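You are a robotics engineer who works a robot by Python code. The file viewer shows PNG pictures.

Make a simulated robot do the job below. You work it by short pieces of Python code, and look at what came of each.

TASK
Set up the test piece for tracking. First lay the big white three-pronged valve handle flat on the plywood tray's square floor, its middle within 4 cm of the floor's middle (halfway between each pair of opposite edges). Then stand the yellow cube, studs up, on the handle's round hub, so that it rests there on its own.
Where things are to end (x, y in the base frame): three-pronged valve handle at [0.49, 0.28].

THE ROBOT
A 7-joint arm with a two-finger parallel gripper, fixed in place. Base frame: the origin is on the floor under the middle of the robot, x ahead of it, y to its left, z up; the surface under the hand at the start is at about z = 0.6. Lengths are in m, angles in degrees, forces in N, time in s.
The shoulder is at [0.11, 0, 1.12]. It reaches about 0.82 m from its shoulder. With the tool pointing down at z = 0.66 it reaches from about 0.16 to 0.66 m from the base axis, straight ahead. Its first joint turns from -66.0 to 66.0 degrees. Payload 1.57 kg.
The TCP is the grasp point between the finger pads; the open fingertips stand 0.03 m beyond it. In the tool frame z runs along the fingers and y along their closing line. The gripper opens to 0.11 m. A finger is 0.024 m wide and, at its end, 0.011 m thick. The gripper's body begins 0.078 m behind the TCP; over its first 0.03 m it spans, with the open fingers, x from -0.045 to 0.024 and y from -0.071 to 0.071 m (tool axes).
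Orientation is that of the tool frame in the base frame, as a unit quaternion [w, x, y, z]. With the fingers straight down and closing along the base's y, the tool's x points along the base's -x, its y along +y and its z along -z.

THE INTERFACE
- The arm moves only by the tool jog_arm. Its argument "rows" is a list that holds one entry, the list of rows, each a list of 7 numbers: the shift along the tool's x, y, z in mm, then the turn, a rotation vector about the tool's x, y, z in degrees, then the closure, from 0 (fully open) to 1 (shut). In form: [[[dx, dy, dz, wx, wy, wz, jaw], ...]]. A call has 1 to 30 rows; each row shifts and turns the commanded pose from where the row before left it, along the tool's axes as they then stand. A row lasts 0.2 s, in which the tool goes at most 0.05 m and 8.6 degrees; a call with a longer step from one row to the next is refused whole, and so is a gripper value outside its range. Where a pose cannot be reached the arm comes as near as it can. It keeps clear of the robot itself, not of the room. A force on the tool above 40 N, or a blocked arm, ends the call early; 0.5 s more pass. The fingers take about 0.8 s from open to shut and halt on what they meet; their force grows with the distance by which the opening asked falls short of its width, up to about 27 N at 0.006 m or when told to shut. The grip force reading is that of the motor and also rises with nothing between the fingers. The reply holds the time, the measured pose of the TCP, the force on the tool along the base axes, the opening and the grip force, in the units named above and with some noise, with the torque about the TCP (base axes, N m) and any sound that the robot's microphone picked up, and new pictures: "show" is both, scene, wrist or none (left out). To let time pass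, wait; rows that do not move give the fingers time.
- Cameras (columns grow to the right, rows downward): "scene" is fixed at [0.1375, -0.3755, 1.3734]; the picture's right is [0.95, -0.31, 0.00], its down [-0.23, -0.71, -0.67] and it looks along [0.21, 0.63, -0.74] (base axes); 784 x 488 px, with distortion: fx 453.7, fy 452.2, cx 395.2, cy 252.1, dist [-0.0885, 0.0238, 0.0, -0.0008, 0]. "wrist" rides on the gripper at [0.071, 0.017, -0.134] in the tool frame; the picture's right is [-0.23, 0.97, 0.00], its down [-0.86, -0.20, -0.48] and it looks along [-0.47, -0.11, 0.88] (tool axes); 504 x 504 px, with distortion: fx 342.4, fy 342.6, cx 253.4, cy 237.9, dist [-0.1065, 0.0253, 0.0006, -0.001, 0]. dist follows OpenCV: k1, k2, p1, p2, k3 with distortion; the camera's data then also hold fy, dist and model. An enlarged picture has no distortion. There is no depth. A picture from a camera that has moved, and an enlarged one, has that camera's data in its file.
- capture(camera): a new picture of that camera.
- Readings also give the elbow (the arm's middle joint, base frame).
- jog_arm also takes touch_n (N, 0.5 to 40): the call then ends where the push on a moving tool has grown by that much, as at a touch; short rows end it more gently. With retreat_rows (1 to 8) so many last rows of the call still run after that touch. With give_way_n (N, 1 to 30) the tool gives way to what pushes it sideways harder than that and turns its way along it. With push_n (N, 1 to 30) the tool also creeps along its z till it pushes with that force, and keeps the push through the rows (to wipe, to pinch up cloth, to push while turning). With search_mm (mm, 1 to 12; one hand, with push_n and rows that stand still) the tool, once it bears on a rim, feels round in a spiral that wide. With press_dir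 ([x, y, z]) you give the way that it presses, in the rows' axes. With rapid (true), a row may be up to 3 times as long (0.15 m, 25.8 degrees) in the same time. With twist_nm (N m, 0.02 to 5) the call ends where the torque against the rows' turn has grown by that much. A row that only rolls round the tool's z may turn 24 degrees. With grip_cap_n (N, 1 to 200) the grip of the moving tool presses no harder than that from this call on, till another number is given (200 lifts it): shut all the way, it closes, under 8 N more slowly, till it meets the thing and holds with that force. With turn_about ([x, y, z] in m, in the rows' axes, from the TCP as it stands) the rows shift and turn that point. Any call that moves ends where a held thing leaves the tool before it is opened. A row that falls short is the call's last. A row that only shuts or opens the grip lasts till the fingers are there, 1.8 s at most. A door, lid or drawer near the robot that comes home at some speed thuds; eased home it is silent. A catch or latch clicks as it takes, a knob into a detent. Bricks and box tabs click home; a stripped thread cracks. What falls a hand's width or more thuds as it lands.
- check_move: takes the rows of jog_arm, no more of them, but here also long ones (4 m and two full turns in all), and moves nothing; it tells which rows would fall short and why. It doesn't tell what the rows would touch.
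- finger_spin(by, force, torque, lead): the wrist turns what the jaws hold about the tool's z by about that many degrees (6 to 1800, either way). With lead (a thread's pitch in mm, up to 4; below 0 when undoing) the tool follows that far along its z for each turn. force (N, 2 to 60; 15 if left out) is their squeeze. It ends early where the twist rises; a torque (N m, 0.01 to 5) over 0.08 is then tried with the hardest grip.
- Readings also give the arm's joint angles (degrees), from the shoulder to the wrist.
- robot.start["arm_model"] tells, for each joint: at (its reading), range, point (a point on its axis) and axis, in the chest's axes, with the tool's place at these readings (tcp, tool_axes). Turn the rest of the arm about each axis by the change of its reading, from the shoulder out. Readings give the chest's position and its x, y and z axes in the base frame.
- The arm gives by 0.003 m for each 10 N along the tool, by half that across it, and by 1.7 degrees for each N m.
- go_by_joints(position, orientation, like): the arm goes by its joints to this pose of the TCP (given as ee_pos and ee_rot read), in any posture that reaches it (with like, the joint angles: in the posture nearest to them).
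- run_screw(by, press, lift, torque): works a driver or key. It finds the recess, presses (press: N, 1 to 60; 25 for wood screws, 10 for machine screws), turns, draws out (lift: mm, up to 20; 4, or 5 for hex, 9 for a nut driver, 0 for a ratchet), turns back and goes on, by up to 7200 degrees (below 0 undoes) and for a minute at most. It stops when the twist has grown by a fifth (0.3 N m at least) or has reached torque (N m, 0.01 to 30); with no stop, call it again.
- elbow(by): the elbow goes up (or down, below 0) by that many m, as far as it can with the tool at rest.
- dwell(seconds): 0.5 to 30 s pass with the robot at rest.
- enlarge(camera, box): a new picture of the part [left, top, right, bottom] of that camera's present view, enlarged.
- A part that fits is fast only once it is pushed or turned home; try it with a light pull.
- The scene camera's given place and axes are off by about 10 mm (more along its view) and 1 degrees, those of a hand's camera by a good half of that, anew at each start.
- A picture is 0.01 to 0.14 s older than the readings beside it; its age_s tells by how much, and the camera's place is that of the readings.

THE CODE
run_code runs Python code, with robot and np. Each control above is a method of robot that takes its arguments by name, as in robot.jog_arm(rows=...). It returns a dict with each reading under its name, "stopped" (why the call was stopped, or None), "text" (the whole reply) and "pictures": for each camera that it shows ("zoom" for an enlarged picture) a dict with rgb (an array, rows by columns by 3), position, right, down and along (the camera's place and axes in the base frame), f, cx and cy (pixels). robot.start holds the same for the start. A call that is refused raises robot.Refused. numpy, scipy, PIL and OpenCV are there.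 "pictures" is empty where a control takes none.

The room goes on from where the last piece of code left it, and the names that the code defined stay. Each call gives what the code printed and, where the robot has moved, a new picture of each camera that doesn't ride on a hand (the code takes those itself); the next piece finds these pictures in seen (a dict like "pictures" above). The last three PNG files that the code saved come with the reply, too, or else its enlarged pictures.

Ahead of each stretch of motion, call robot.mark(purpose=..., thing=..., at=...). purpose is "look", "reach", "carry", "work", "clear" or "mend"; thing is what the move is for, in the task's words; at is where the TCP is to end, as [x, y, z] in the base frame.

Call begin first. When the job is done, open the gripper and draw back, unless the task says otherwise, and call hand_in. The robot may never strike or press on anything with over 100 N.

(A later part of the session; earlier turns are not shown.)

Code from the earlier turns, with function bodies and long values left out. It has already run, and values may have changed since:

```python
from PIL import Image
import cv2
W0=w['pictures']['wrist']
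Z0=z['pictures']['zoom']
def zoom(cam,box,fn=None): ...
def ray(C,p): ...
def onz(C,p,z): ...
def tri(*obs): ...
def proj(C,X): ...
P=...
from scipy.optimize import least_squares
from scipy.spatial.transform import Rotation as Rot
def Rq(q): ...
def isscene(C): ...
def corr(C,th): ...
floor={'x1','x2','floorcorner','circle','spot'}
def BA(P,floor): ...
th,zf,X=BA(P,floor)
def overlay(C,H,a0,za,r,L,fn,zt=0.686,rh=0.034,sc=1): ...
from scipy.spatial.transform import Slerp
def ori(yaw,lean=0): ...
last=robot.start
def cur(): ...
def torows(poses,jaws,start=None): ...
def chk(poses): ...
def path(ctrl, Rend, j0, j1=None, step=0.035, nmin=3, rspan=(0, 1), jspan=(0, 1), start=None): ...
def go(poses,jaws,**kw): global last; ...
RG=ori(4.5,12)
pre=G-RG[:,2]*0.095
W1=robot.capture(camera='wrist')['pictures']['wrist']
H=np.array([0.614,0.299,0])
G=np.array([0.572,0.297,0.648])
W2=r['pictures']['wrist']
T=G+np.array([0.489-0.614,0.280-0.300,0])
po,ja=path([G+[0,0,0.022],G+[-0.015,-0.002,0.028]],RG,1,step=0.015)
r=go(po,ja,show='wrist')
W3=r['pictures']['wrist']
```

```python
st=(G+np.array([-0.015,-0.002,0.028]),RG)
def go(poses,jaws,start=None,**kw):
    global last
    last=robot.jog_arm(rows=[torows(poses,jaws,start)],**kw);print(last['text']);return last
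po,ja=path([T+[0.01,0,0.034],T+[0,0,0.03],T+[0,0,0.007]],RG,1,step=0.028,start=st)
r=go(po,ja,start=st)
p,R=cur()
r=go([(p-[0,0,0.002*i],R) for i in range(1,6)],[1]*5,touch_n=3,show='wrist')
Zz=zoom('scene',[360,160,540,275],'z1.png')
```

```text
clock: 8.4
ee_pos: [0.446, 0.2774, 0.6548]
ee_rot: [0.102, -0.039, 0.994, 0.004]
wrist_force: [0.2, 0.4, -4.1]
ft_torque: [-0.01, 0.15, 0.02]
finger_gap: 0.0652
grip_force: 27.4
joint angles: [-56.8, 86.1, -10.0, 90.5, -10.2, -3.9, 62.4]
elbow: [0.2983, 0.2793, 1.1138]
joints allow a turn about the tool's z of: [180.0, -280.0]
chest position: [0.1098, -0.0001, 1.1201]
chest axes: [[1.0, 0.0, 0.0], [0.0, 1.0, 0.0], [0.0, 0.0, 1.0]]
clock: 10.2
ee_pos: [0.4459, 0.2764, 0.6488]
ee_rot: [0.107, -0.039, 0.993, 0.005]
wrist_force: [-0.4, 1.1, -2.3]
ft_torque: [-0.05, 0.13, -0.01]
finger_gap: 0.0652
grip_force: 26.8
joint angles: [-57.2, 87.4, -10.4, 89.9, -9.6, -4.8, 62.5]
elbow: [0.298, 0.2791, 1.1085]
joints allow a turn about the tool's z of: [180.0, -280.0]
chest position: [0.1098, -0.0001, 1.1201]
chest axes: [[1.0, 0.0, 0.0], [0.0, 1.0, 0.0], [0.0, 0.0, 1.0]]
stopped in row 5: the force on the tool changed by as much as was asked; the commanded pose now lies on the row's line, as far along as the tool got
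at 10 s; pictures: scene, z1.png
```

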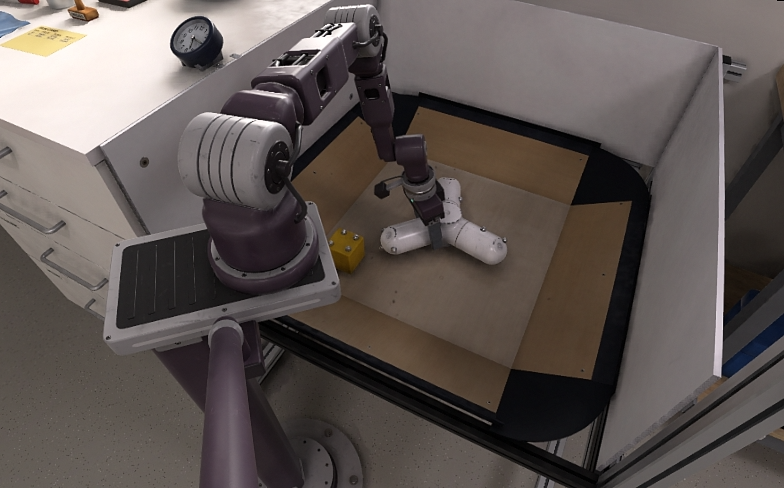

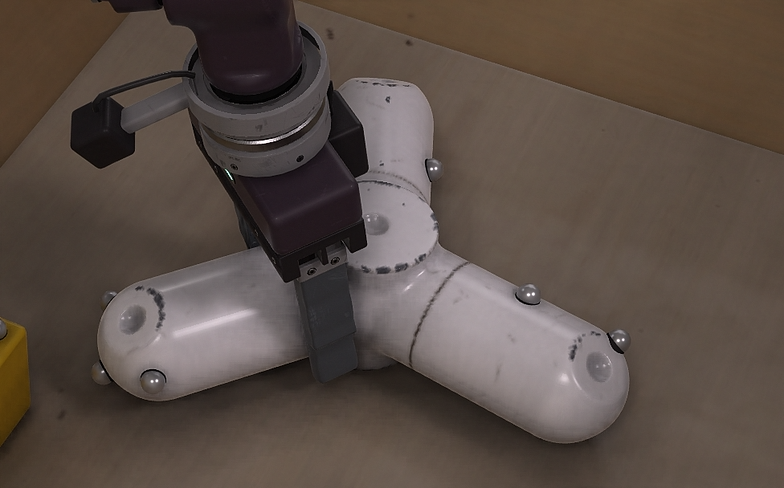

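```python
RC=ori(45.2);C0=np.array([0.248,0.278,0.648]);preC=C0+[0,0,0.09]
p,R=cur();J=0.09
po,ja=path([p+[-0.012,0,0.10],p+[-0.02,0,0.15],[0.265,0.278,0.80],preC],RC,J,step=0.04,rspan=(0.27,0.97))
for q,Q in po: print(np.array(q),round(np.degrees(Rot.from_matrix(R.T@Q).magnitude()),1))
chk(po+[(C0,RC),(C0+[0.01,0,0.1],RC),([0.487,0.278,0.76],RC),([0.487,0.278,0.73],RC)])
```

```text
[0.4453 0.2764 0.6538] 0.0
[0.4435 0.2764 0.6676] 0.0
[0.4402 0.2764 0.6887] 0.0
[0.4336 0.2764 0.7148] 0.0
[0.4199 0.2765 0.7426] 3.6
[0.3954 0.2767 0.7651] 10.5
[0.3635 0.277  0.7775] 17.4
[0.3302 0.2773 0.7805] 24.3
[0.2995 0.2776 0.7765] 30.6
[0.2743 0.2778 0.7671] 36.1
[0.2573 0.278  0.7543] 40.4
[0.2497 0.278  0.7427] 42.4
[0.248 0.278 0.738] 42.4
would fall short: row 9, 10, 11, 12, 13, 15, 16 (row 9: joint 1 at its end (1 is at the shoulder); short by 0.019 m and 4.0 degrees; another posture of the arm reaches the last pose)
at 10 s; pictures: scene
```

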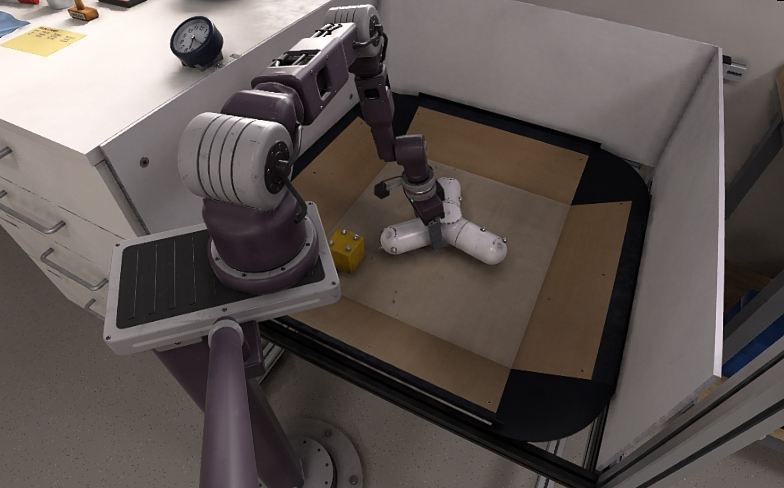

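```python
AM=robot.start['arm_model'];CH=np.array([0.1098,-0.0001,1.1201])
def fk(q,pts=False):
    Rr=np.eye(3);t=np.zeros(3);out=[]
    for i in range(7):
        a=np.array(AM['axis'][i]);a=a/np.linalg.norm(a);pt=np.array(AM['point'][i])
        out.append(Rr@pt+t+CH)
        Ri=Rot.from_rotvec(a*np.radians(q[i]-AM['at'][i])).as_matrix()
        t=t+Rr@(pt-Ri@pt);Rr=Rr@Ri
    P_=Rr@np.array(AM['tcp'])+t+CH;Q=Rr@np.array(AM['tool_axes']).T
    return (P_,Q,out) if pts else (P_,Q)
print(fk(last['joint angles'])[0],last['ee_pos'])
def ik(p,R,q1,q0):
    f=lambda x:np.r_[(fk([q1,*x])[0]-p)*100,Rot.from_matrix(fk([q1,*x])[1]@R.T).as_rotvec()*20]
    o=least_squares(f,q0[1:]);return np.r_[q1,o.x],o.cost
for tgt in (preC,C0,np.array([0.487,0.278,0.73])):
  q=np.array(last['joint angles'])
  for q1 in(-63,-58,-52,-45,-35):
    q,c=ik(tgt,RC,q1,q);print(tgt,np.round(q,1),round(c,4),fk(q,True)[2][3])
p,R=cur()
for name,ct,rs in [('a',[p+[-0.012,0,0.10],p+[-0.02,0,0.15],[0.265,0.278,0.80],preC],(0.25,0.7)),('b',[p+[-0.012,0,0.10],p+[-0.01,0,0.12],[0.28,0.278,0.75],preC],(0.28,0.9))]:
    po,ja=path(ct,RC,J,step=0.04,rspan=rs);print(name,len(po));chk(po+[(C0,RC)])
chk([(p+[-0.01,0,0.09],R),(preC,RC),(C0,RC)])
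chk([(p+[0,0,0.09],ori(4.5)),(preC,RC),(C0,RC)])
```

```text
[0.4457 0.2753 0.6477] [0.4459, 0.2764, 0.6488]
[0.248 0.278 0.738] [-63.   68.5  -0.2 110.8  95.3   0.1 -77.6] 0.0364 [0.2564 0.2875 1.2186]
[0.248 0.278 0.738] [-58.   68.7   4.2 110.3 105.2  -4.  -90.9] 0.0 [0.2793 0.2749 1.2176]
[0.248 0.278 0.738] [-52.   69.7  13.8 109.9  93.8 -12.9 -82.2] 0.0 [0.3046 0.2596 1.2121]
[0.248 0.278 0.738] [-45.   72.   23.6 109.9  89.  -22.4 -81.4] 0.0 [0.3338 0.2391 1.2005]
[0.248 0.278 0.738] [-35.   77.6  37.7 110.   84.  -36.9 -83.3] 0.0 [0.3732 0.2044 1.1716]
[0.248 0.278 0.648] [-63.   84.    5.6  99.2  60.4  -6.4 -41.9] 0.0 [0.2606 0.3017 1.1286]
[0.248 0.278 0.648] [-58.   84.4   9.   98.   75.4  -9.3 -61.5] 0.0 [0.285  0.2882 1.1266]
[0.248 0.278 0.648] [-52.   85.5  15.5  97.9  78.7 -15.8 -70.2] 0.0 [0.3118 0.2702 1.1209]
[0.248 0.278 0.648] [-45.   87.7  23.9  97.9  78.  -24.5 -76.1] 0.0 [0.3404 0.246  1.1091]
[0.248 0.278 0.648] [-35.   93.   36.6  98.1  74.6 -38.2 -83.1] 0.0 [0.3748 0.2051 1.081 ]
[0.487 0.278 0.73 ] [-63.   87.8 -51.7  89.3 -93.4 -51.8 110.5] 0.0 [0.2815 0.2904 1.1164]
[0.487 0.278 0.73 ] [ -58.    82.7  -41.8   89.  -101.8  -42.5  112.2] 0.0 [0.3031 0.2755 1.1427]
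[0.487 0.278 0.73 ] [ -52.    78.8  -31.8   88.3 -112.9  -34.1  116.9] 0.0 [0.3268 0.2547 1.1628]
[0.487 0.278 0.73 ] [ -45.    76.3  -21.5   86.5 -129.3  -27.3  127.2] 0.0 [0.352  0.2282 1.1755]
[0.487 0.278 0.73 ] [ -35.    75.7   -7.2   80.6 -163.2  -24.8  152.7] 0.0 [0.3841 0.1879 1.1774]
a 21
would fall short: row 16, 17, 18, 19, 20, 21 (row 16: joint 1 at its end (1 is at the shoulder); short by 0.016 m and 0.0 degrees; another posture of the arm reaches the last pose)
b 15
would fall short: row 12, 13, 14, 15 (row 12: joint 1 at its end (1 is at the shoulder); short by 0.018 m and 5.0 degrees; another posture of the arm reaches the last pose)
would fall short: row 2 (row 2: joint 1 at its end (1 is at the shoulder); short by 0.036 m and 9.0 degrees; another posture of the arm reaches the last pose)
would fall short: row 2 (row 2: joint 1 at its end (1 is at the shoulder); short by 0.046 m and 9.0 degrees; another posture of the arm reaches the last pose)
at 10 s; pictures: scene
```

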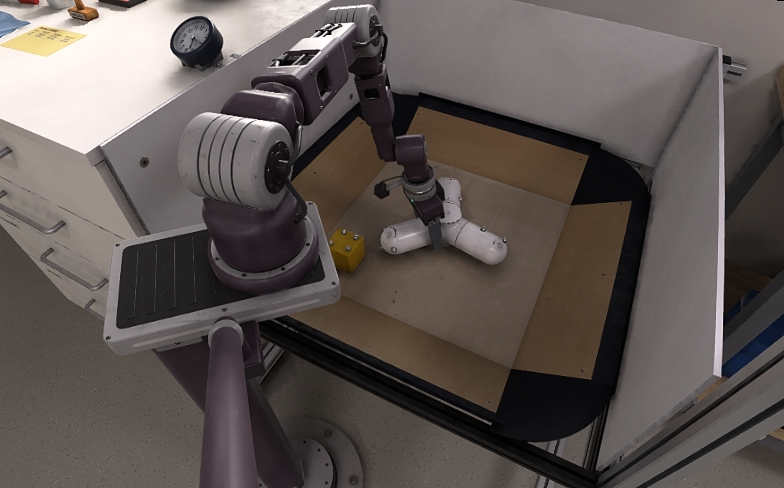

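```python
p,R=cur();HB=np.array([0.487,0.278,0])
for lean in(-20,-12,-6,6,12,20):
    Q=ori(45.2,lean);pc=C0-Q[:,2]*0.09
    po,ja=path([p+[-0.012,0,0.10],p+[-0.02,0,0.15],pc+[0.017,0,0.06],pc],Q,J,step=0.04,rspan=(0.25,0.97))
    p2,_=path([C0],Q,J,start=(pc,Q),step=0.05)
    print(lean,len(po));chk(po+p2+[(C0+[0.0,0,0.05],Q),(C0+[0.03,0,0.1],Q),(C0+[0.1,0,0.12],Q),(C0+[0.17,0,0.12],Q),(HB+[0,0,0.76],Q),(HB+[0,0,0.73],Q),(HB+[0,0,0.85],Q)])
```

```text
-20 16
every row is in reach
-12 15
every row is in reach
-6 14
would fall short: row 11, 12, 13, 14, 15, 16, 17, 18, 19 (row 11: joint 1 at its end (1 is at the shoulder); short by 0.009 m and 2.0 degrees; another posture of the arm reaches the last pose)
6 13
every row is in reach
12 13
every row is in reach
20 13
every row is in reach
at 10 s; pictures: scene
```

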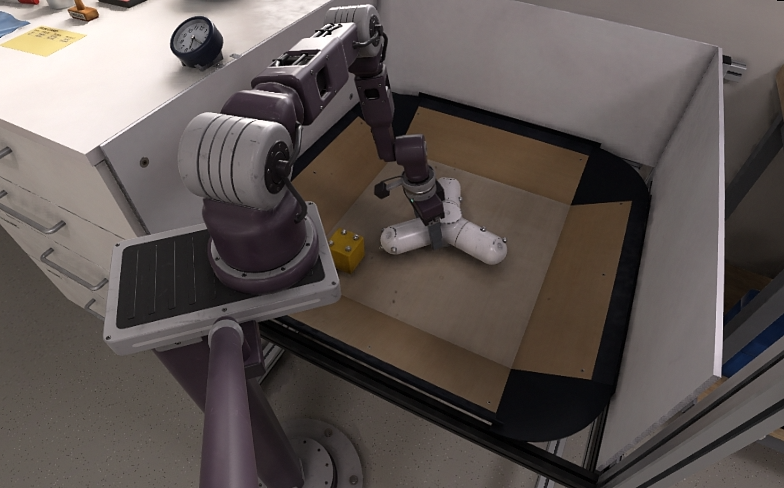

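```python
p,R=cur();RC=ori(45.2,-12);pc=C0-RC[:,2]*0.09
robot.mark(purpose='clear',thing='three-pronged valve handle',at=p.tolist())
r=go([(p,R)],[J])
p,R=cur()
po,ja=path([p+[-0.012,0,0.10],p+[-0.02,0,0.15],pc+[0.017,0,0.06],pc],RC,J,step=0.04,rspan=(0.25,0.97))
t=robot.check_move(rows=[torows(po,ja)])['text'];print(t)
if 'every row' in t and r['finger_gap']>0.09:
    robot.mark(purpose='reach',thing='yellow cube',at=C0.tolist())
    r=go(po,ja)
    W4=robot.capture(camera='wrist')['pictures']['wrist'];Image.fromarray(W4['rgb']).resize((1008,1008),Image.LANCZOS).save('w.png')
    Z7=zoom('scene',[365,170,525,275],'z1.png')
    overlay(corr(Z7,th),HB,184.5,0.642,0.033,0.125,'z2.png',sc=1.5,rh=0.035)
```

```text
clock: 11.2
ee_pos: [0.4476, 0.2767, 0.6469]
ee_rot: [0.107, -0.039, 0.993, 0.005]
wrist_force: [-0.1, -0.4, 0.1]
mean force: [-0.03, -0.59, -0.98]
ft_torque: [-0.02, -0.04, 0.03]
finger_gap: 0.1002
grip_force: 0.2
joint angles: [-57.2, 87.4, -10.4, 89.7, -9.6, -4.6, 62.5]
elbow: [0.298, 0.2791, 1.1085]
joints allow a turn about the tool's z of: [180.0, -280.0]
chest position: [0.1098, -0.0001, 1.1201]
chest axes: [[1.0, 0.0, 0.0], [0.0, 1.0, 0.0], [0.0, 0.0, 1.0]]
every row is in reach
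clock: 14.6
ee_pos: [0.2605, 0.2899, 0.735]
ee_rot: [-0.098, -0.384, 0.917, -0.041]
wrist_force: [0.0, -0.4, 0.4]
ft_torque: [-0.02, -0.02, -0.01]
finger_gap: 0.1002
grip_force: 0.0
joint angles: [-59.8, 69.3, 10.0, 109.6, -22.7, 14.1, 41.5]
elbow: [0.2692, 0.2786, 1.2141]
joints allow a turn about the tool's z of: [150.0, -260.0]
chest position: [0.1098, -0.0001, 1.1201]
chest axes: [[1.0, 0.0, 0.0], [0.0, 1.0, 0.0], [0.0, 0.0, 1.0]]
at 15 s; pictures: scene, w.png, z1.png, z2.png
```

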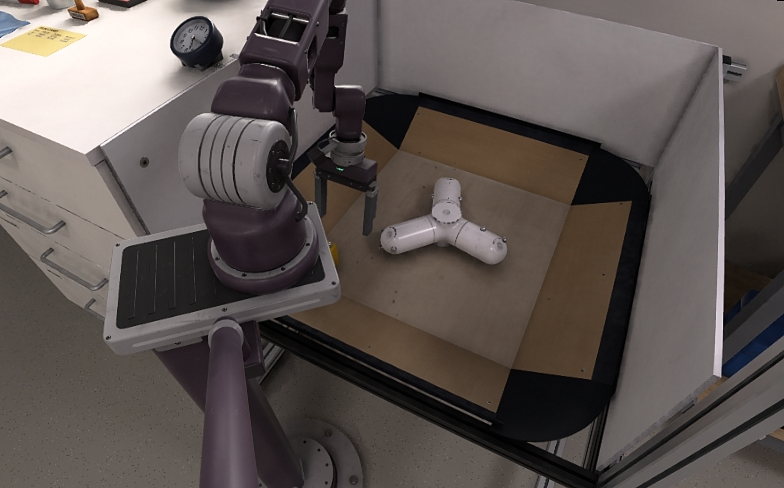

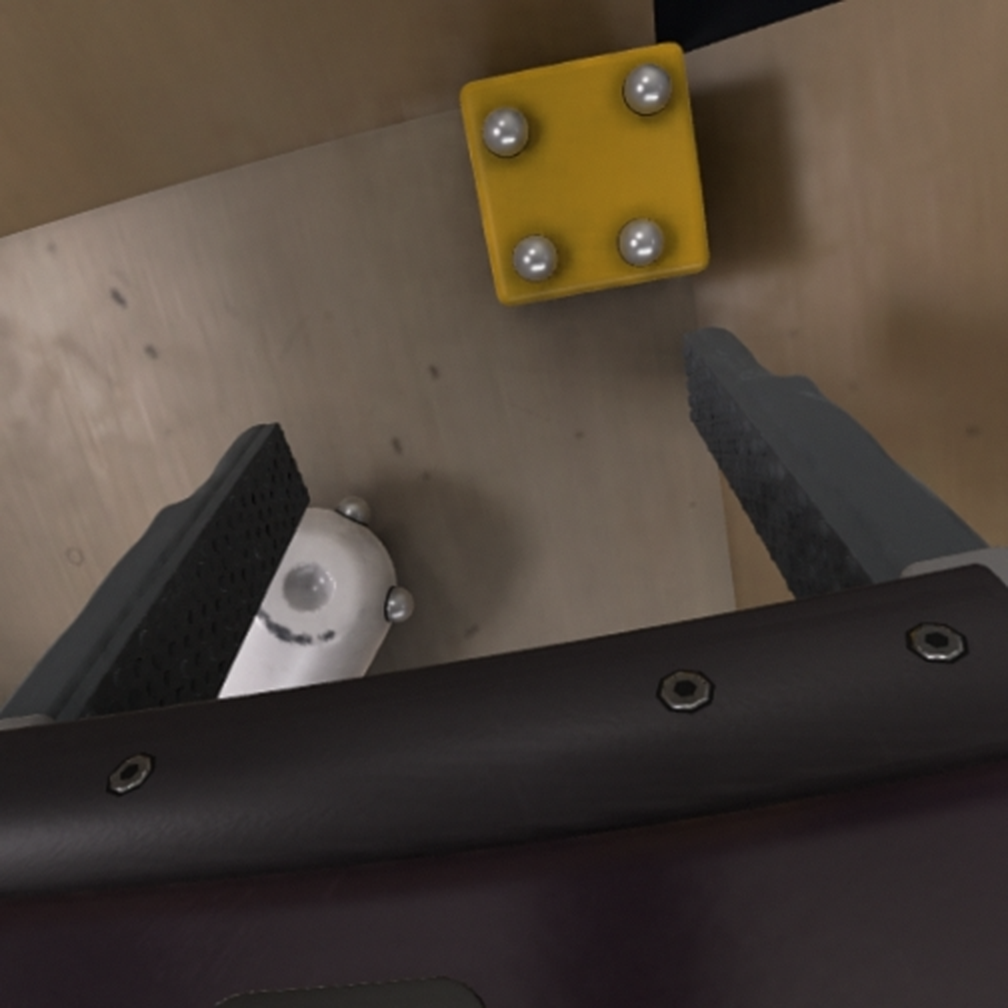

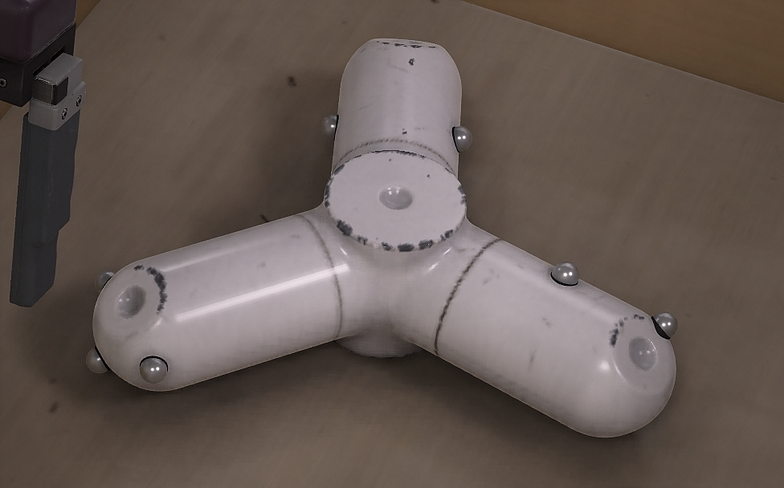

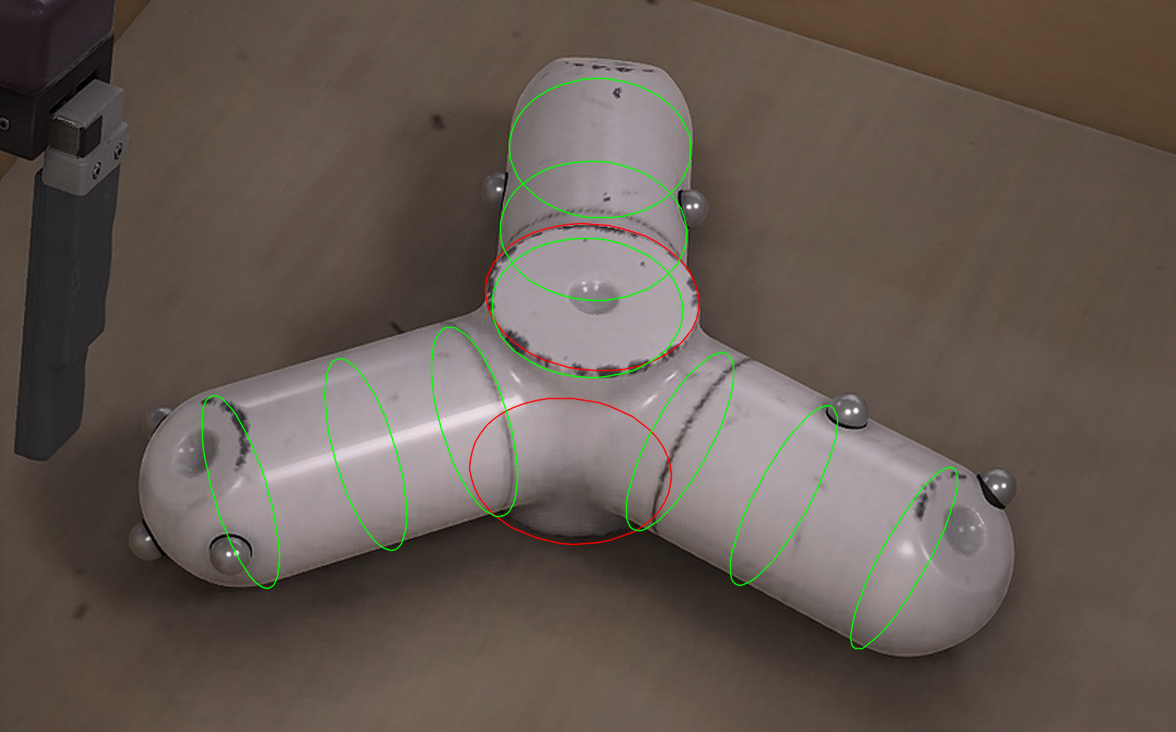

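```python
c4=corr(W4,th)
cor=[(460,85),(683,41),(711,270),(501,307)]
pts=np.array([onz(c4,((a-.5)/2,(b-.5)/2),0.665) for a,b in cor]);print(pts,pts.mean(0))
for i in range(4):
    d=pts[(i+1)%4]-pts[i];print(np.linalg.norm(d),np.degrees(np.arctan2(d[1],d[0])))
print('studs',[onz(c4,(a/2,b/2),0.669) for a,b in [(506,131),(648,89),(641,242),(535,258)]])
print('spot',onz(c4,(76,176),zf),X['spot'],'circle',onz(c4,(37,278),zf),X['circle'])
print('edges',[onz(c4,(a/2,b/2),zf) for a,b in [(0,238),(450,111),(695,300),(735,605)]])
Z8=zoom('wrist',[200,0,400,200],'z1.png');Z9=zoom('scene',[290,200,410,290],'z2.png')
print(proj(c4,[0.248,0.278,0.665])*2)
```

```text
[[0.186  0.2296 0.665 ]
 [0.1416 0.277  0.665 ]
 [0.1894 0.3212 0.665 ]
 [0.2335 0.2738 0.665 ]] [0.1876 0.2754 0.665 ]
0.06493141829626949 133.10930981218178
0.0650830238523813 42.83137009402996
0.06476006433672864 -47.01442939049188
0.06494255881993374 -137.0179192586933
studs [array([0.1903, 0.2485, 0.669 ]), array([0.159 , 0.2762, 0.669 ]), array([0.1949, 0.2986, 0.669 ]), array([0.2157, 0.2749, 0.669 ])]
spot [0.3323 0.1571 0.603 ] [0.3287 0.1575 0.6029] circle [0.4421 0.1621 0.603 ] [0.4371 0.1638 0.6029]
edges [array([0.325 , 0.0771, 0.603 ]), array([0.1866, 0.2174, 0.603 ]), array([0.1939, 0.3354, 0.603 ]), array([0.2902, 0.4304, 0.603 ])]
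[487.0238 353.3484]
at 15 s; pictures: z1.png, z2.png
```

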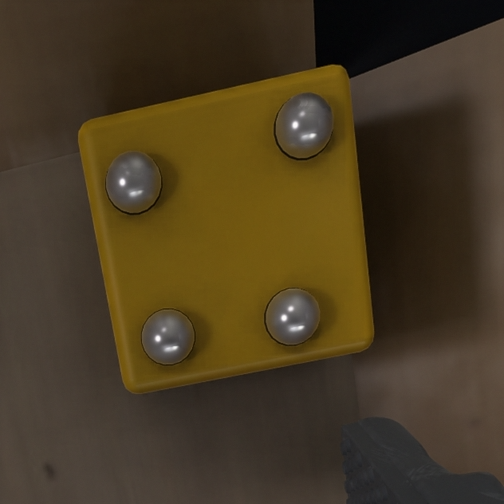

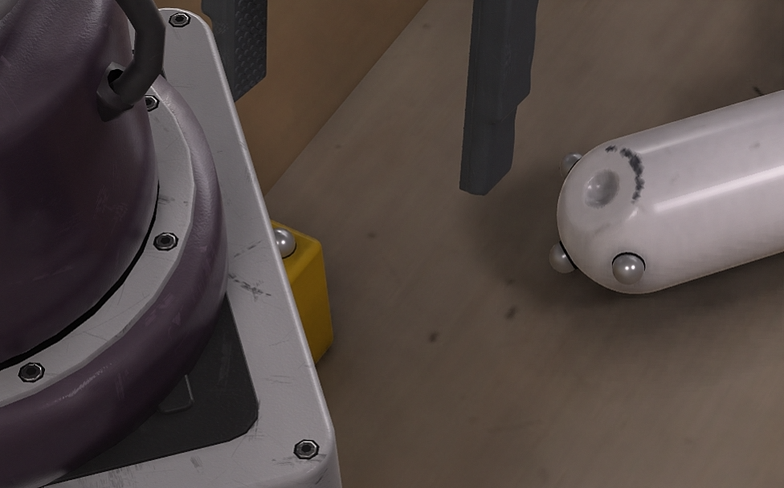

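```python
h=lambda a,b:((a-.5)/2,(b-.5)/2)
P2={k:list(v) for k,v in P.items()}
P2['spot']+=[(W4,h(152,352))];P2['circle']+=[(W4,h(75,556))]
P2['tipdimple']+=[(W1,h(405,30))];P2['hubdimple']+=[(W1,h(532,503))];P2['ballA']+=[(W1,h(295,49))]
P2['d1']=[(W4,h(397,445)),(W0,h(473,154)),(Z9,(511,313))]
P2['d2']=[(W4,h(427,476)),(W0,h(503,156)),(Z9,(509,281))]
P2['d3']=[(W4,h(434,371)),(Z9,(433,337))]
P2['d4']=[(W4,h(118,296)),(W0,h(272,225))]
P2['nstud']=[(W4,h(535,258)),(Z9,(283,242))]
P2['ntip']=[(W4,h(308,586)),(Z7,(130,301))]
P2['nB']=[(W4,h(352,511)),(Z7,(98,360))]
th2,zf2,X2=BA(P2,floor|{'d1','d2','d3','d4'})
c4=corr(W4,th2);pts=np.array([onz(c4,h(a,b),zf2+0.063) for a,b in cor]);print(pts,pts.mean(0),np.linalg.norm(pts[0]-pts[1]))
print('hub',onz(corr(Z7,th2),(395.5,197.5),X2['hubdimple'][2]))
e=[onz(c4,h(a,b),zf2) for a,b in [(0,238),(450,111),(695,300),(735,605)]]
for a,b in((e[0],e[1]),(e[2],e[3])):
    u=(b-a)/np.linalg.norm(b-a);print('edge dist',np.cross(u,pts.mean(0)-a)[2])
c0=corr(Z0,th2);A=onz(c0,(481,431),zf2);B=onz(c0,(580,162),zf2);u=(B-A)/np.linalg.norm(B-A)
for F,px in((A,(617,451)),(B,(685,154))):
    o,v=ray(c0,px);Y=o+v*((F-o)@u)/(v@u);d=Y-F;print('slope',d,np.degrees(np.arctan2(d[2],np.hypot(*d[:2]))))
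C1=np.r_[pts.mean(0)[:2],0.652]
for lean in(-12,-18,-24):
    Q=ori(43,lean);p,R=cur()
    po,ja=path([C1-Q[:,2]*0.095,C1-Q[:,2]*0.09,C1],Q,J,step=0.03)
    chk(po+[(C1+[0.0,0,0.05],Q),(C1+[0.03,0,0.1],Q),(C1+[0.1,0,0.12],Q),(C1+[0.2,0,0.12],Q),(HB+[0,0,0.76],Q),(HB+[0,0,0.73],Q),(HB+[0,0,0.85],Q)])
```

```text
cost 9.484874932389333 th [ 0.0065  0.0033 -0.0166 -0.001   0.0109 -0.005   0.0053  0.0008  0.0037
 -0.0071  0.0031  0.0007] floor 0.6065514189970129
x1 [0.4586 0.3502 0.6066] [0.0001, 0.0001]
x2 [0.4331 0.2866 0.6066] [0.0005, 0.0005]
tipdimple [0.4749 0.2892 0.6686] [0.0003, 0.0002, 0.0005]
hubdimple [0.6127 0.3006 0.6885] [0.0001, 0.0005, 0.0006]
ballA [0.476  0.2584 0.6523] [0.0004, 0.0007, 0.0005]
ballB [0.456  0.2874 0.6347] [0.0004, 0.0004]
ballC [0.4716 0.3203 0.653 ] [0.0, 0.0]
cubecorner [0.2941 0.2793 0.667 ] [0.0002, 0.0002]
cubecorner2 [0.2493 0.235  0.6663] [0.0007, 0.0007]
stud1 [0.2774 0.2796 0.6712] [0.0002, 0.0002]
stud2 [0.2531 0.253  0.6712] [0.0005, 0.0005]
stud3 [0.2561 0.3028 0.6708] [0.0003, 0.0003]
floorcorner [ 0.4817 -0.0801  0.6066] [0.0002, 0.0002]
circle [0.4379 0.1651 0.6066] [0.0008, 0.0005, 0.0004]
spot [0.3304 0.1595 0.6065] [0.0003, 0.0001, 0.0004]
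d1 [0.3083 0.267  0.6066] [0.0004, 0.0004, 0.0001]
d2 [0.313  0.2842 0.6066] [0.0003, 0.0002, 0.0005]
d3 [0.2737 0.2641 0.6065] [0.0002, 0.0002]
d4 [0.3175 0.1373 0.6066] [0.0001, 0.0001]
nstud [0.2162 0.2752 0.6718] [0.0011, 0.0011]
ntip [0.3485 0.2681 0.669 ] [0.0002, 0.0002]
nB [0.3316 0.2663 0.6346] [0.0001, 0.0001]
[[0.1872 0.2314 0.6696]
 [0.1441 0.2775 0.6696]
 [0.1904 0.3205 0.6696]
 [0.2334 0.2744 0.6696]] [0.1888 0.2759 0.6696] 0.06308392085874072
hub [0.4871 0.2778 0.6885]
edge dist -0.040786932148719104
edge dist -0.037722750297825736
slope [ 0.0909 -0.0914  0.072 ] 29.172294440882247
slope [ 0.0913 -0.0918  0.0703] 28.519536530226514
every row is in reach
every row is in reach
every row is in reach
at 15 s; pictures: scene
```

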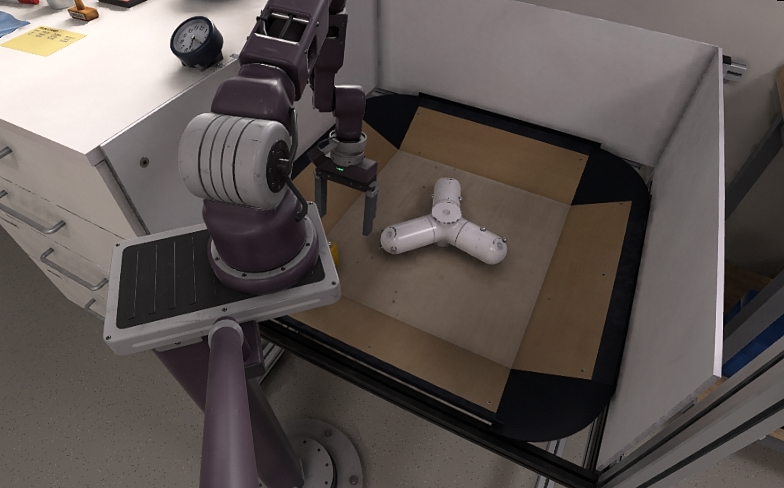

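```python
th=th2;zf=zf2
RC=ori(43,-12);C1=np.array([0.190,0.2772,0.657]);pc=C1-RC[:,2]*0.066;J2=0.2
p,R=cur()
po,ja=path([pc-RC[:,2]*0.018,pc],RC,J,J2,step=0.025)
p2,j2=path([C1],RC,J2,start=(pc,RC),step=0.02)
t=robot.check_move(rows=[torows(po+p2,ja+j2)])['text'];print(t)
if 'every row' in t:
    robot.mark(purpose='reach',thing='yellow cube',at=C1.tolist())
    r=go(po,ja)
    W5=robot.capture(camera='wrist')['pictures']['wrist']
    im=cv2.resize(W5['rgb'],None,fx=2,fy=2,interpolation=cv2.INTER_CUBIC)
    cv2.polylines(im,[np.int32([(proj(corr(W5,th),q)+.5)*2 for q in pts])],True,(255,0,0),1);Image.fromarray(im).save('w.png')
```

```text
every row is in reach
clock: 17.0
ee_pos: [0.2001, 0.2865, 0.7229]
ee_rot: [-0.099, -0.365, 0.925, -0.037]
wrist_force: [-0.5, 0.5, -0.1]
ft_torque: [-0.03, -0.02, -0.02]
finger_gap: 0.0881
grip_force: 0.0
joint angles: [-50.4, 73.8, 21.6, 122.3, -98.0, 17.5, 116.1]
elbow: [0.3133, 0.2625, 1.1881]
joints allow a turn about the tool's z of: [60.0, -350.0]
chest position: [0.1098, -0.0001, 1.1201]
chest axes: [[1.0, 0.0, 0.0], [0.0, 1.0, 0.0], [0.0, 0.0, 1.0]]
at 17 s; pictures: scene, w.png
```

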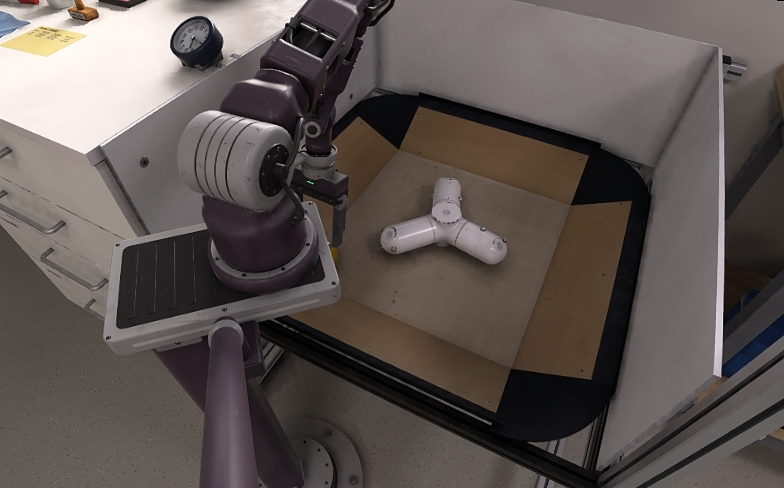

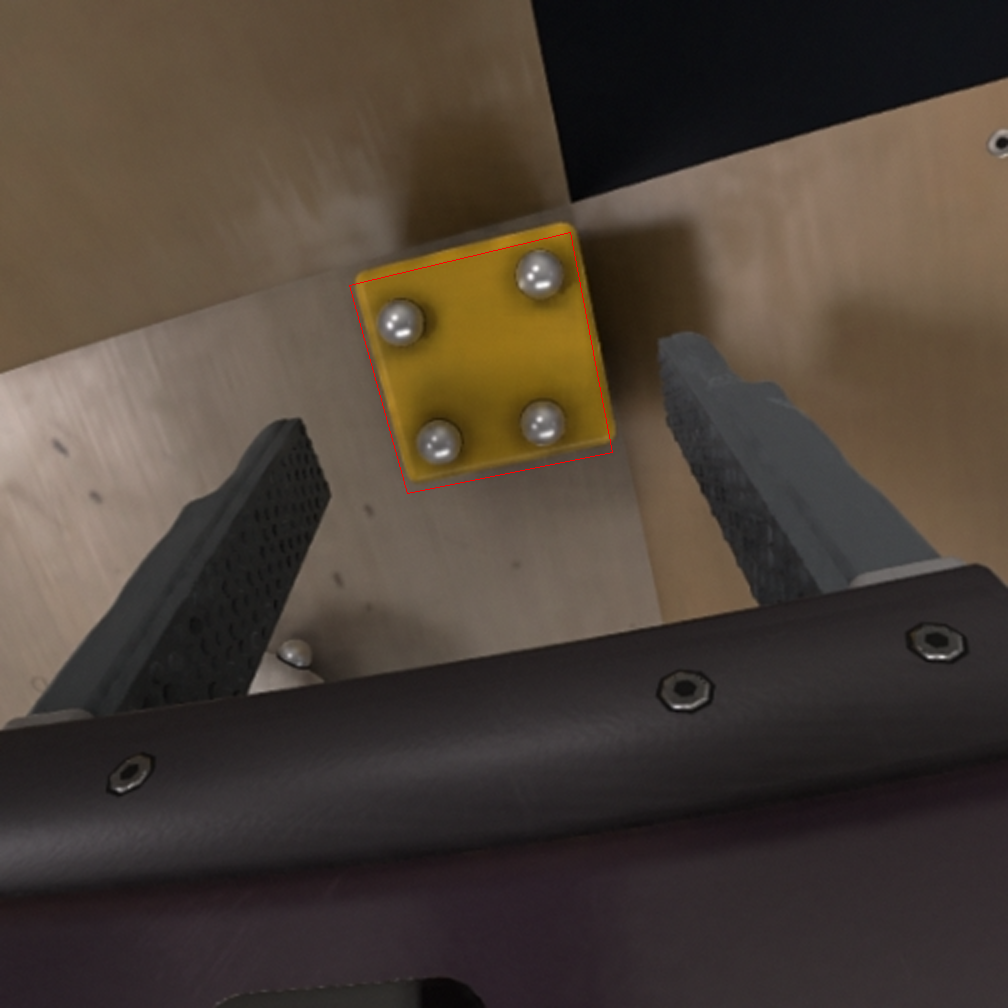

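```python
c5=corr(W5,th);pts5=np.array([onz(c5,h(a,b),zf+0.063) for a,b in [(354,272),(574,220),(616,440),(409,483)]]);print(pts5.mean(0),'floor corner',onz(c5,h(571,203),zf))
C1=np.r_[pts5.mean(0)[:2]+0.0015,0.657]
po,ja=path([C1],RC,J2,step=0.02)
t=robot.check_move(rows=[torows(po,ja)])['text'];print(t)
if 'every row' in t:
    r=go(po+[po[-1]]*2,ja+[1,1],show='wrist');GC=cur()
    W6=r['pictures']['wrist'];Image.fromarray(W6['rgb']).resize((1008,1008),Image.LANCZOS).save('w.png')
```

```text
[0.1853 0.2752 0.6696] floor corner [0.1314 0.2736 0.6066]
every row is in reach
clock: 19.8
ee_pos: [0.1876, 0.2776, 0.6581]
ee_rot: [-0.094, -0.365, 0.925, -0.038]
wrist_force: [-0.6, 0.6, 0.8]
mean force: [-0.31, 0.31, 0.24]
ft_torque: [0.01, -0.02, 0.03]
finger_gap: 0.0644
grip_force: 26.8
joint angles: [-48.0, 86.7, 22.6, 116.0, -114.4, 23.1, 127.3]
elbow: [0.3252, 0.2568, 1.1158]
joints allow a turn about the tool's z of: [60.0, -350.0]
chest position: [0.1098, -0.0001, 1.1201]
chest axes: [[1.0, 0.0, 0.0], [0.0, 1.0, 0.0], [0.0, 0.0, 1.0]]
at 20 s; pictures: scene, w.png
```

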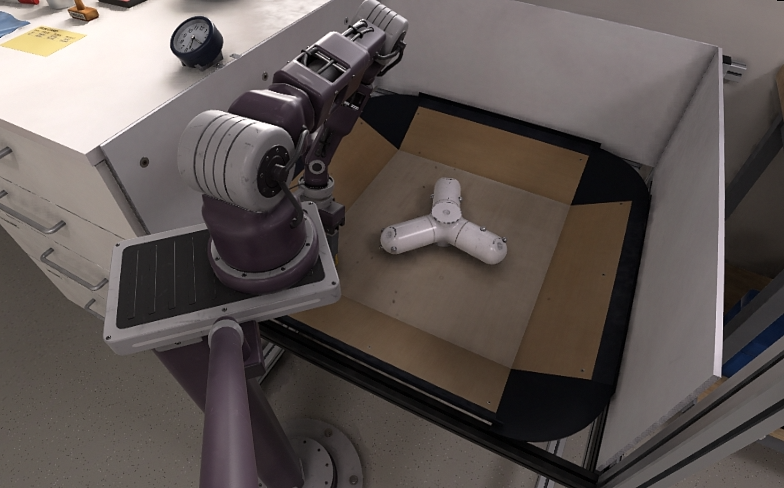

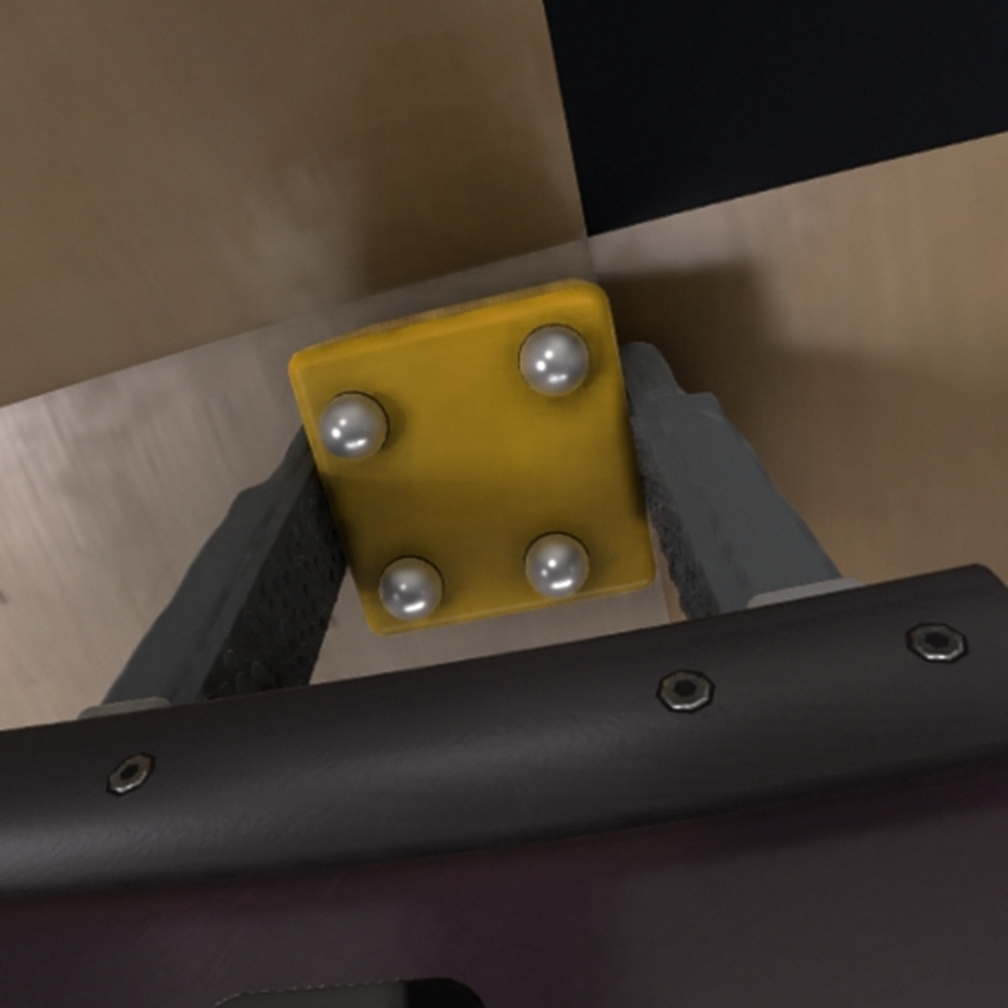

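```python
c6=corr(W6,th);pts6=np.array([onz(c6,h(a,b),zf+0.063) for a,b in [(289,358),(603,278),(658,583),(375,638)]]);print(pts6,pts6.mean(0))
p,R=cur();off=pts6.mean(0)[:2]-p[:2];print('off',off)
PL=np.r_[np.array([0.4873,0.2779])-off,p[2]+0.083]
po,ja=path([p+[0,0,0.13],[0.24,0.278,0.82],PL+[-0.015,0,0.085],PL+[0,0,0.016]],RC,1,step=0.038)
print(np.array([q for q,_ in po]))
t=robot.check_move(rows=[torows(po+[(PL,RC),(PL+[0,0,0.1],RC)],ja+[1,1])])['text'];print(t)
if 'every row' in t:
    robot.mark(purpose='carry',thing='yellow cube',at=PL.tolist())
    r=go(po,ja)
    W7=robot.capture(camera='wrist')['pictures']['wrist'];Image.fromarray(W7['rgb']).resize((1008,1008),Image.LANCZOS).save('w.png')
    Z10=zoom('scene',[365,150,525,275],'z1.png')
    Z11=zoom('scene',[400,165,500,240])
    c=corr(Z11,th);im=cv2.resize(c['rgb'],None,fx=1.5,fy=1.5,interpolation=cv2.INTER_CUBIC);d=cur()[0]-p
    for dz in(0,-0.064): cv2.polylines(im,[np.int32([(proj(c,q+d+[0,0,dz])+.5)*1.5 for q in pts6])],True,(0,255,0),1)
    cv2.polylines(im,[np.int32([(proj(c,[0.4871+.035*np.cos(a),0.2778+.035*np.sin(a),0.6885])+.5)*1.5 for a in np.linspace(0,6.28,40)])],True,(255,0,0),1)
    Image.fromarray(im).save('z2.png')
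```

```text
[[0.1819 0.2341 0.6696]
 [0.1391 0.2781 0.6696]
 [0.1847 0.3208 0.6696]
 [0.2276 0.2761 0.6696]] [0.1833 0.2773 0.6696]
off [-0.0043 -0.0003]
[[0.1876 0.2776 0.6622]
 [0.1879 0.2776 0.6738]
 [0.1893 0.2776 0.6919]
 [0.1936 0.2776 0.7151]
 [0.2038 0.2777 0.7412]
 [0.2234 0.2778 0.7659]
 [0.2519 0.2778 0.7846]
 [0.2854 0.2779 0.7965]
 [0.321  0.278  0.803 ]
 [0.3565 0.2781 0.8052]
 [0.3907 0.2781 0.8039]
 [0.422  0.2782 0.7996]
 [0.4492 0.2782 0.7923]
 [0.4706 0.2782 0.7825]
 [0.4845 0.2782 0.771 ]
 [0.4904 0.2782 0.761 ]
 [0.4916 0.2782 0.7571]]
every row is in reach
clock: 23.7
ee_pos: [0.4915, 0.2773, 0.7565]
ee_rot: [-0.098, -0.363, 0.926, -0.042]
wrist_force: [-0.9, -0.5, -0.7]
ft_torque: [0.0, -0.02, -0.02]
finger_gap: 0.0644
grip_force: 27.1
joint angles: [-21.9, 83.4, 42.2, 68.5, -53.0, 60.6, 29.4]
elbow: [0.4162, 0.1444, 1.1382]
joints allow a turn about the tool's z of: [190.0, -210.0]
chest position: [0.1098, -0.0001, 1.1201]
chest axes: [[1.0, 0.0, 0.0], [0.0, 1.0, 0.0], [0.0, 0.0, 1.0]]
at 24 s; pictures: scene, w.png, z1.png, z2.png
```

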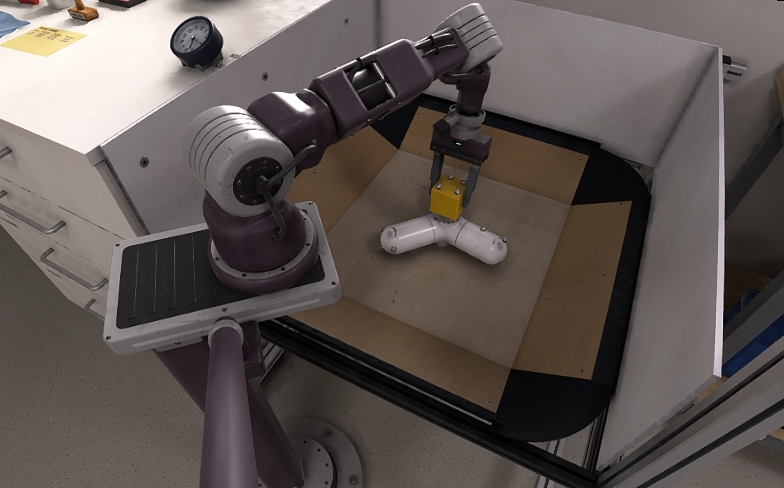

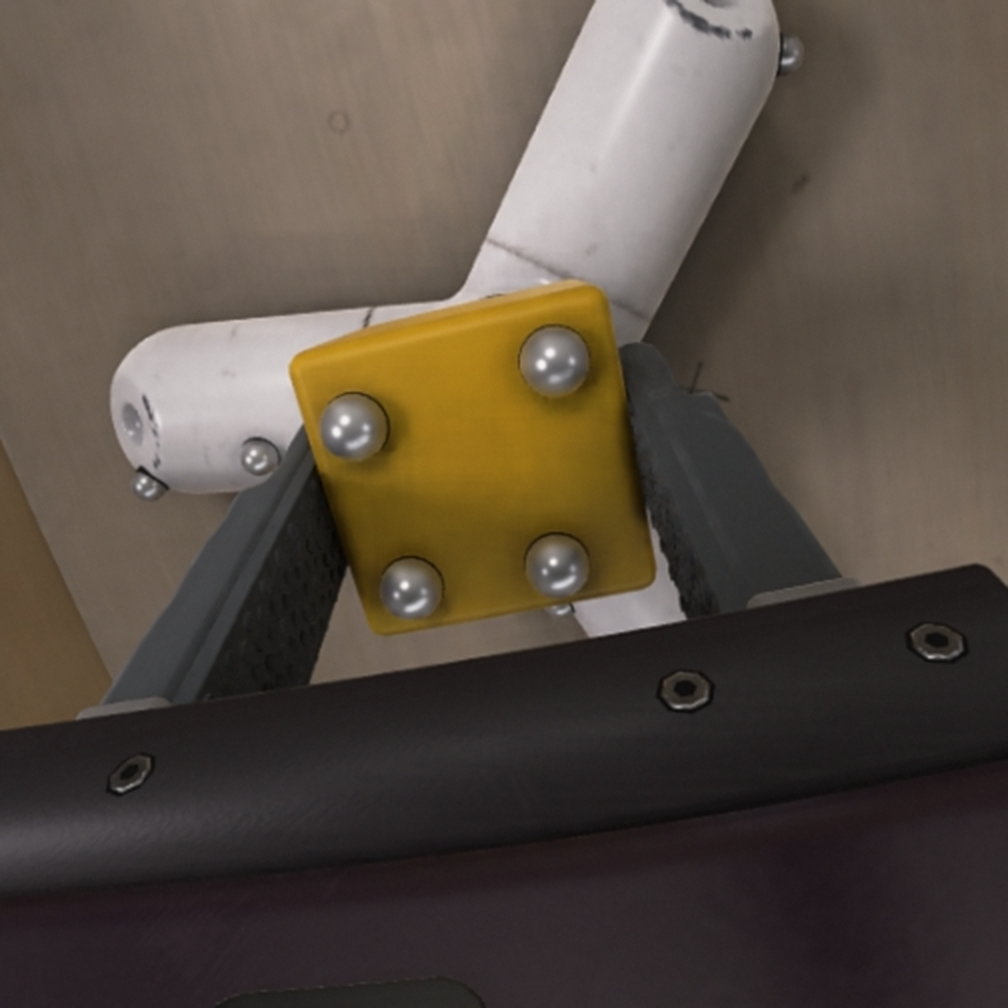

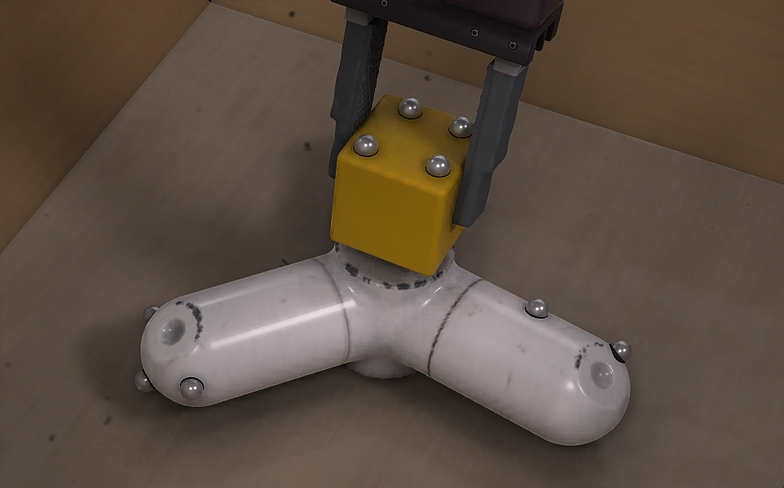

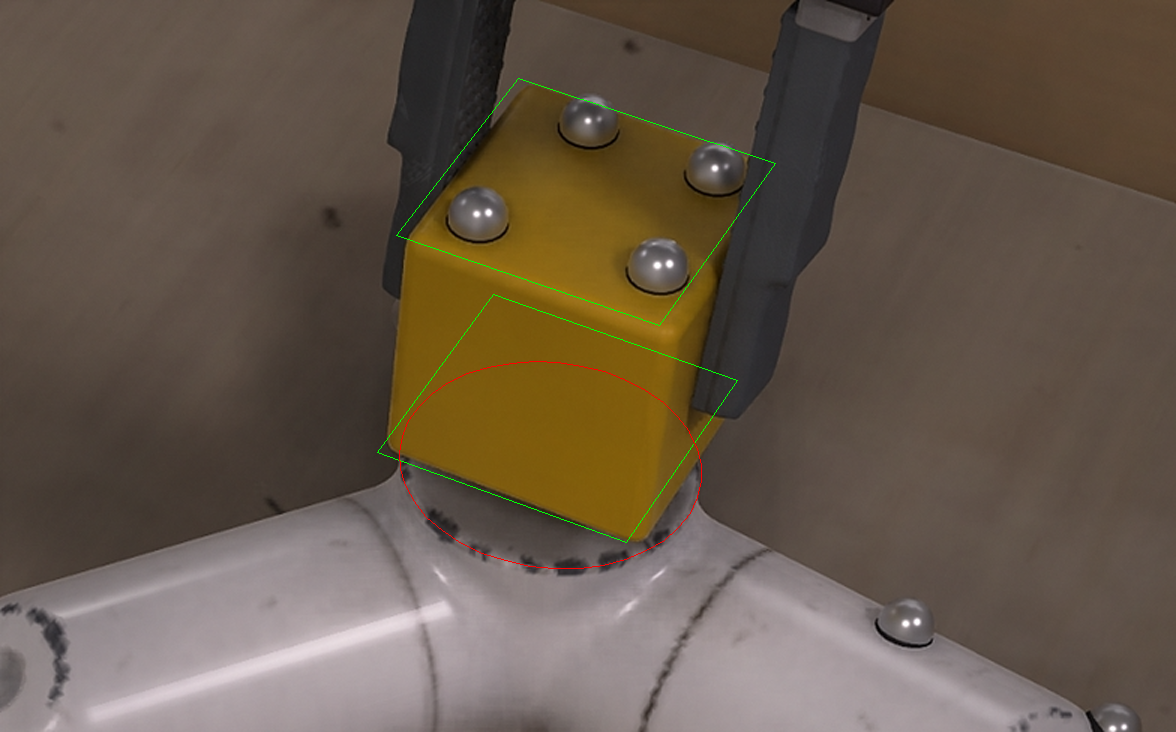

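```python
p,R=cur()
dz=[0.004,0.008,0.011,0.013,0.015,0.0165,0.018,0.0195,0.021,0.0225]
r=go([(p+[-0.0015*min(1,d/0.011),0.0005*min(1,d/0.011),-d],R) for d in dz],[1]*len(dz),touch_n=2.5)
Z11=zoom('scene',[400,165,500,240],'z1.png')
```

```text
clock: 25.9
ee_pos: [0.4903, 0.2781, 0.7391]
ee_rot: [-0.097, -0.363, 0.926, -0.041]
wrist_force: [0.0, 0.3, 0.5]
ft_torque: [0.03, 0.01, -0.02]
finger_gap: 0.0644
grip_force: 26.7
joint angles: [-21.9, 86.0, 42.9, 67.2, -55.3, 60.1, 30.1]
elbow: [0.4176, 0.1436, 1.1223]
joints allow a turn about the tool's z of: [180.0, -210.0]
chest position: [0.1098, -0.0001, 1.1201]
chest axes: [[1.0, 0.0, 0.0], [0.0, 1.0, 0.0], [0.0, 0.0, 1.0]]
stopped in row 8: the force on the tool changed by as much as was asked; the commanded pose now lies on the row's line, as far along as the tool got
at 26 s; pictures: scene, z1.png
```

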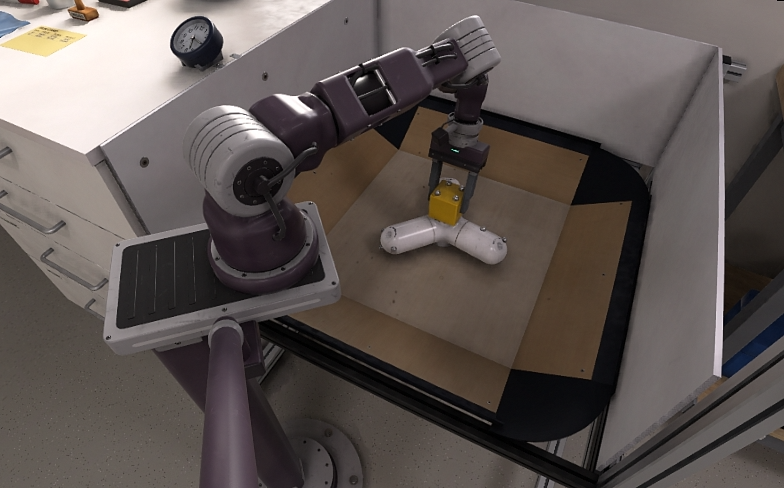

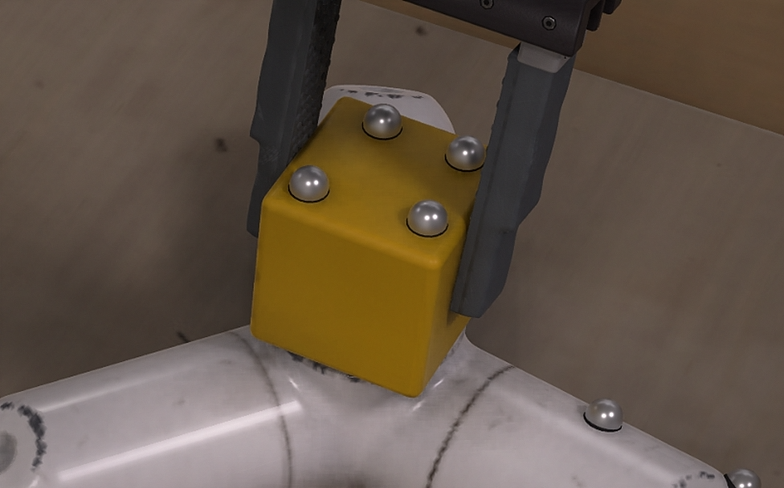

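```python
p,R=cur();U=p+[0,0,0.15]
po,ja=path([U],R,0,step=0.035)
t=robot.check_move(rows=[torows(po,ja)])['text'];print(t)
if 'every row' in t:
    robot.mark(purpose='clear',thing='yellow cube',at=U.tolist())
    r=go([(p,R)]+po,[0]+ja)
    W8=robot.capture(camera='wrist')['pictures']['wrist'];Image.fromarray(W8['rgb']).resize((1008,1008),Image.LANCZOS).save('w.png')
    Z12=zoom('scene',[365,160,525,275],'z1.png')
    overlay(corr(Z12,th),HB,184.5,0.645,0.033,0.125,'z2.png',sc=1.5,rh=0.035,zt=0.6885)
    c0=corr(Z0,th);cs=[onz(c0,q,zf) for q in [(481,431),(580,162),(294,72)]]+[onz(c5,h(571,203),zf)];print('floor middle',np.mean(cs,0))
```

```text
every row is in reach
clock: 28.5
ee_pos: [0.4904, 0.2762, 0.8901]
ee_rot: [-0.096, -0.364, 0.926, -0.039]
wrist_force: [-0.4, 0.6, 0.7]
ft_torque: [0.02, 0.0, -0.01]
finger_gap: 0.1095
grip_force: 0.1
joint angles: [-18.1, 67.4, 48.9, 75.9, -46.7, 70.7, 29.9]
elbow: [0.4067, 0.1192, 1.2317]
joints allow a turn about the tool's z of: [190.0, -210.0]
chest position: [0.1098, -0.0001, 1.1201]
chest axes: [[1.0, 0.0, 0.0], [0.0, 1.0, 0.0], [0.0, 0.0, 1.0]]
floor middle [0.4889 0.28   0.6066]
at 29 s; pictures: scene, w.png, z1.png, z2.png
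```

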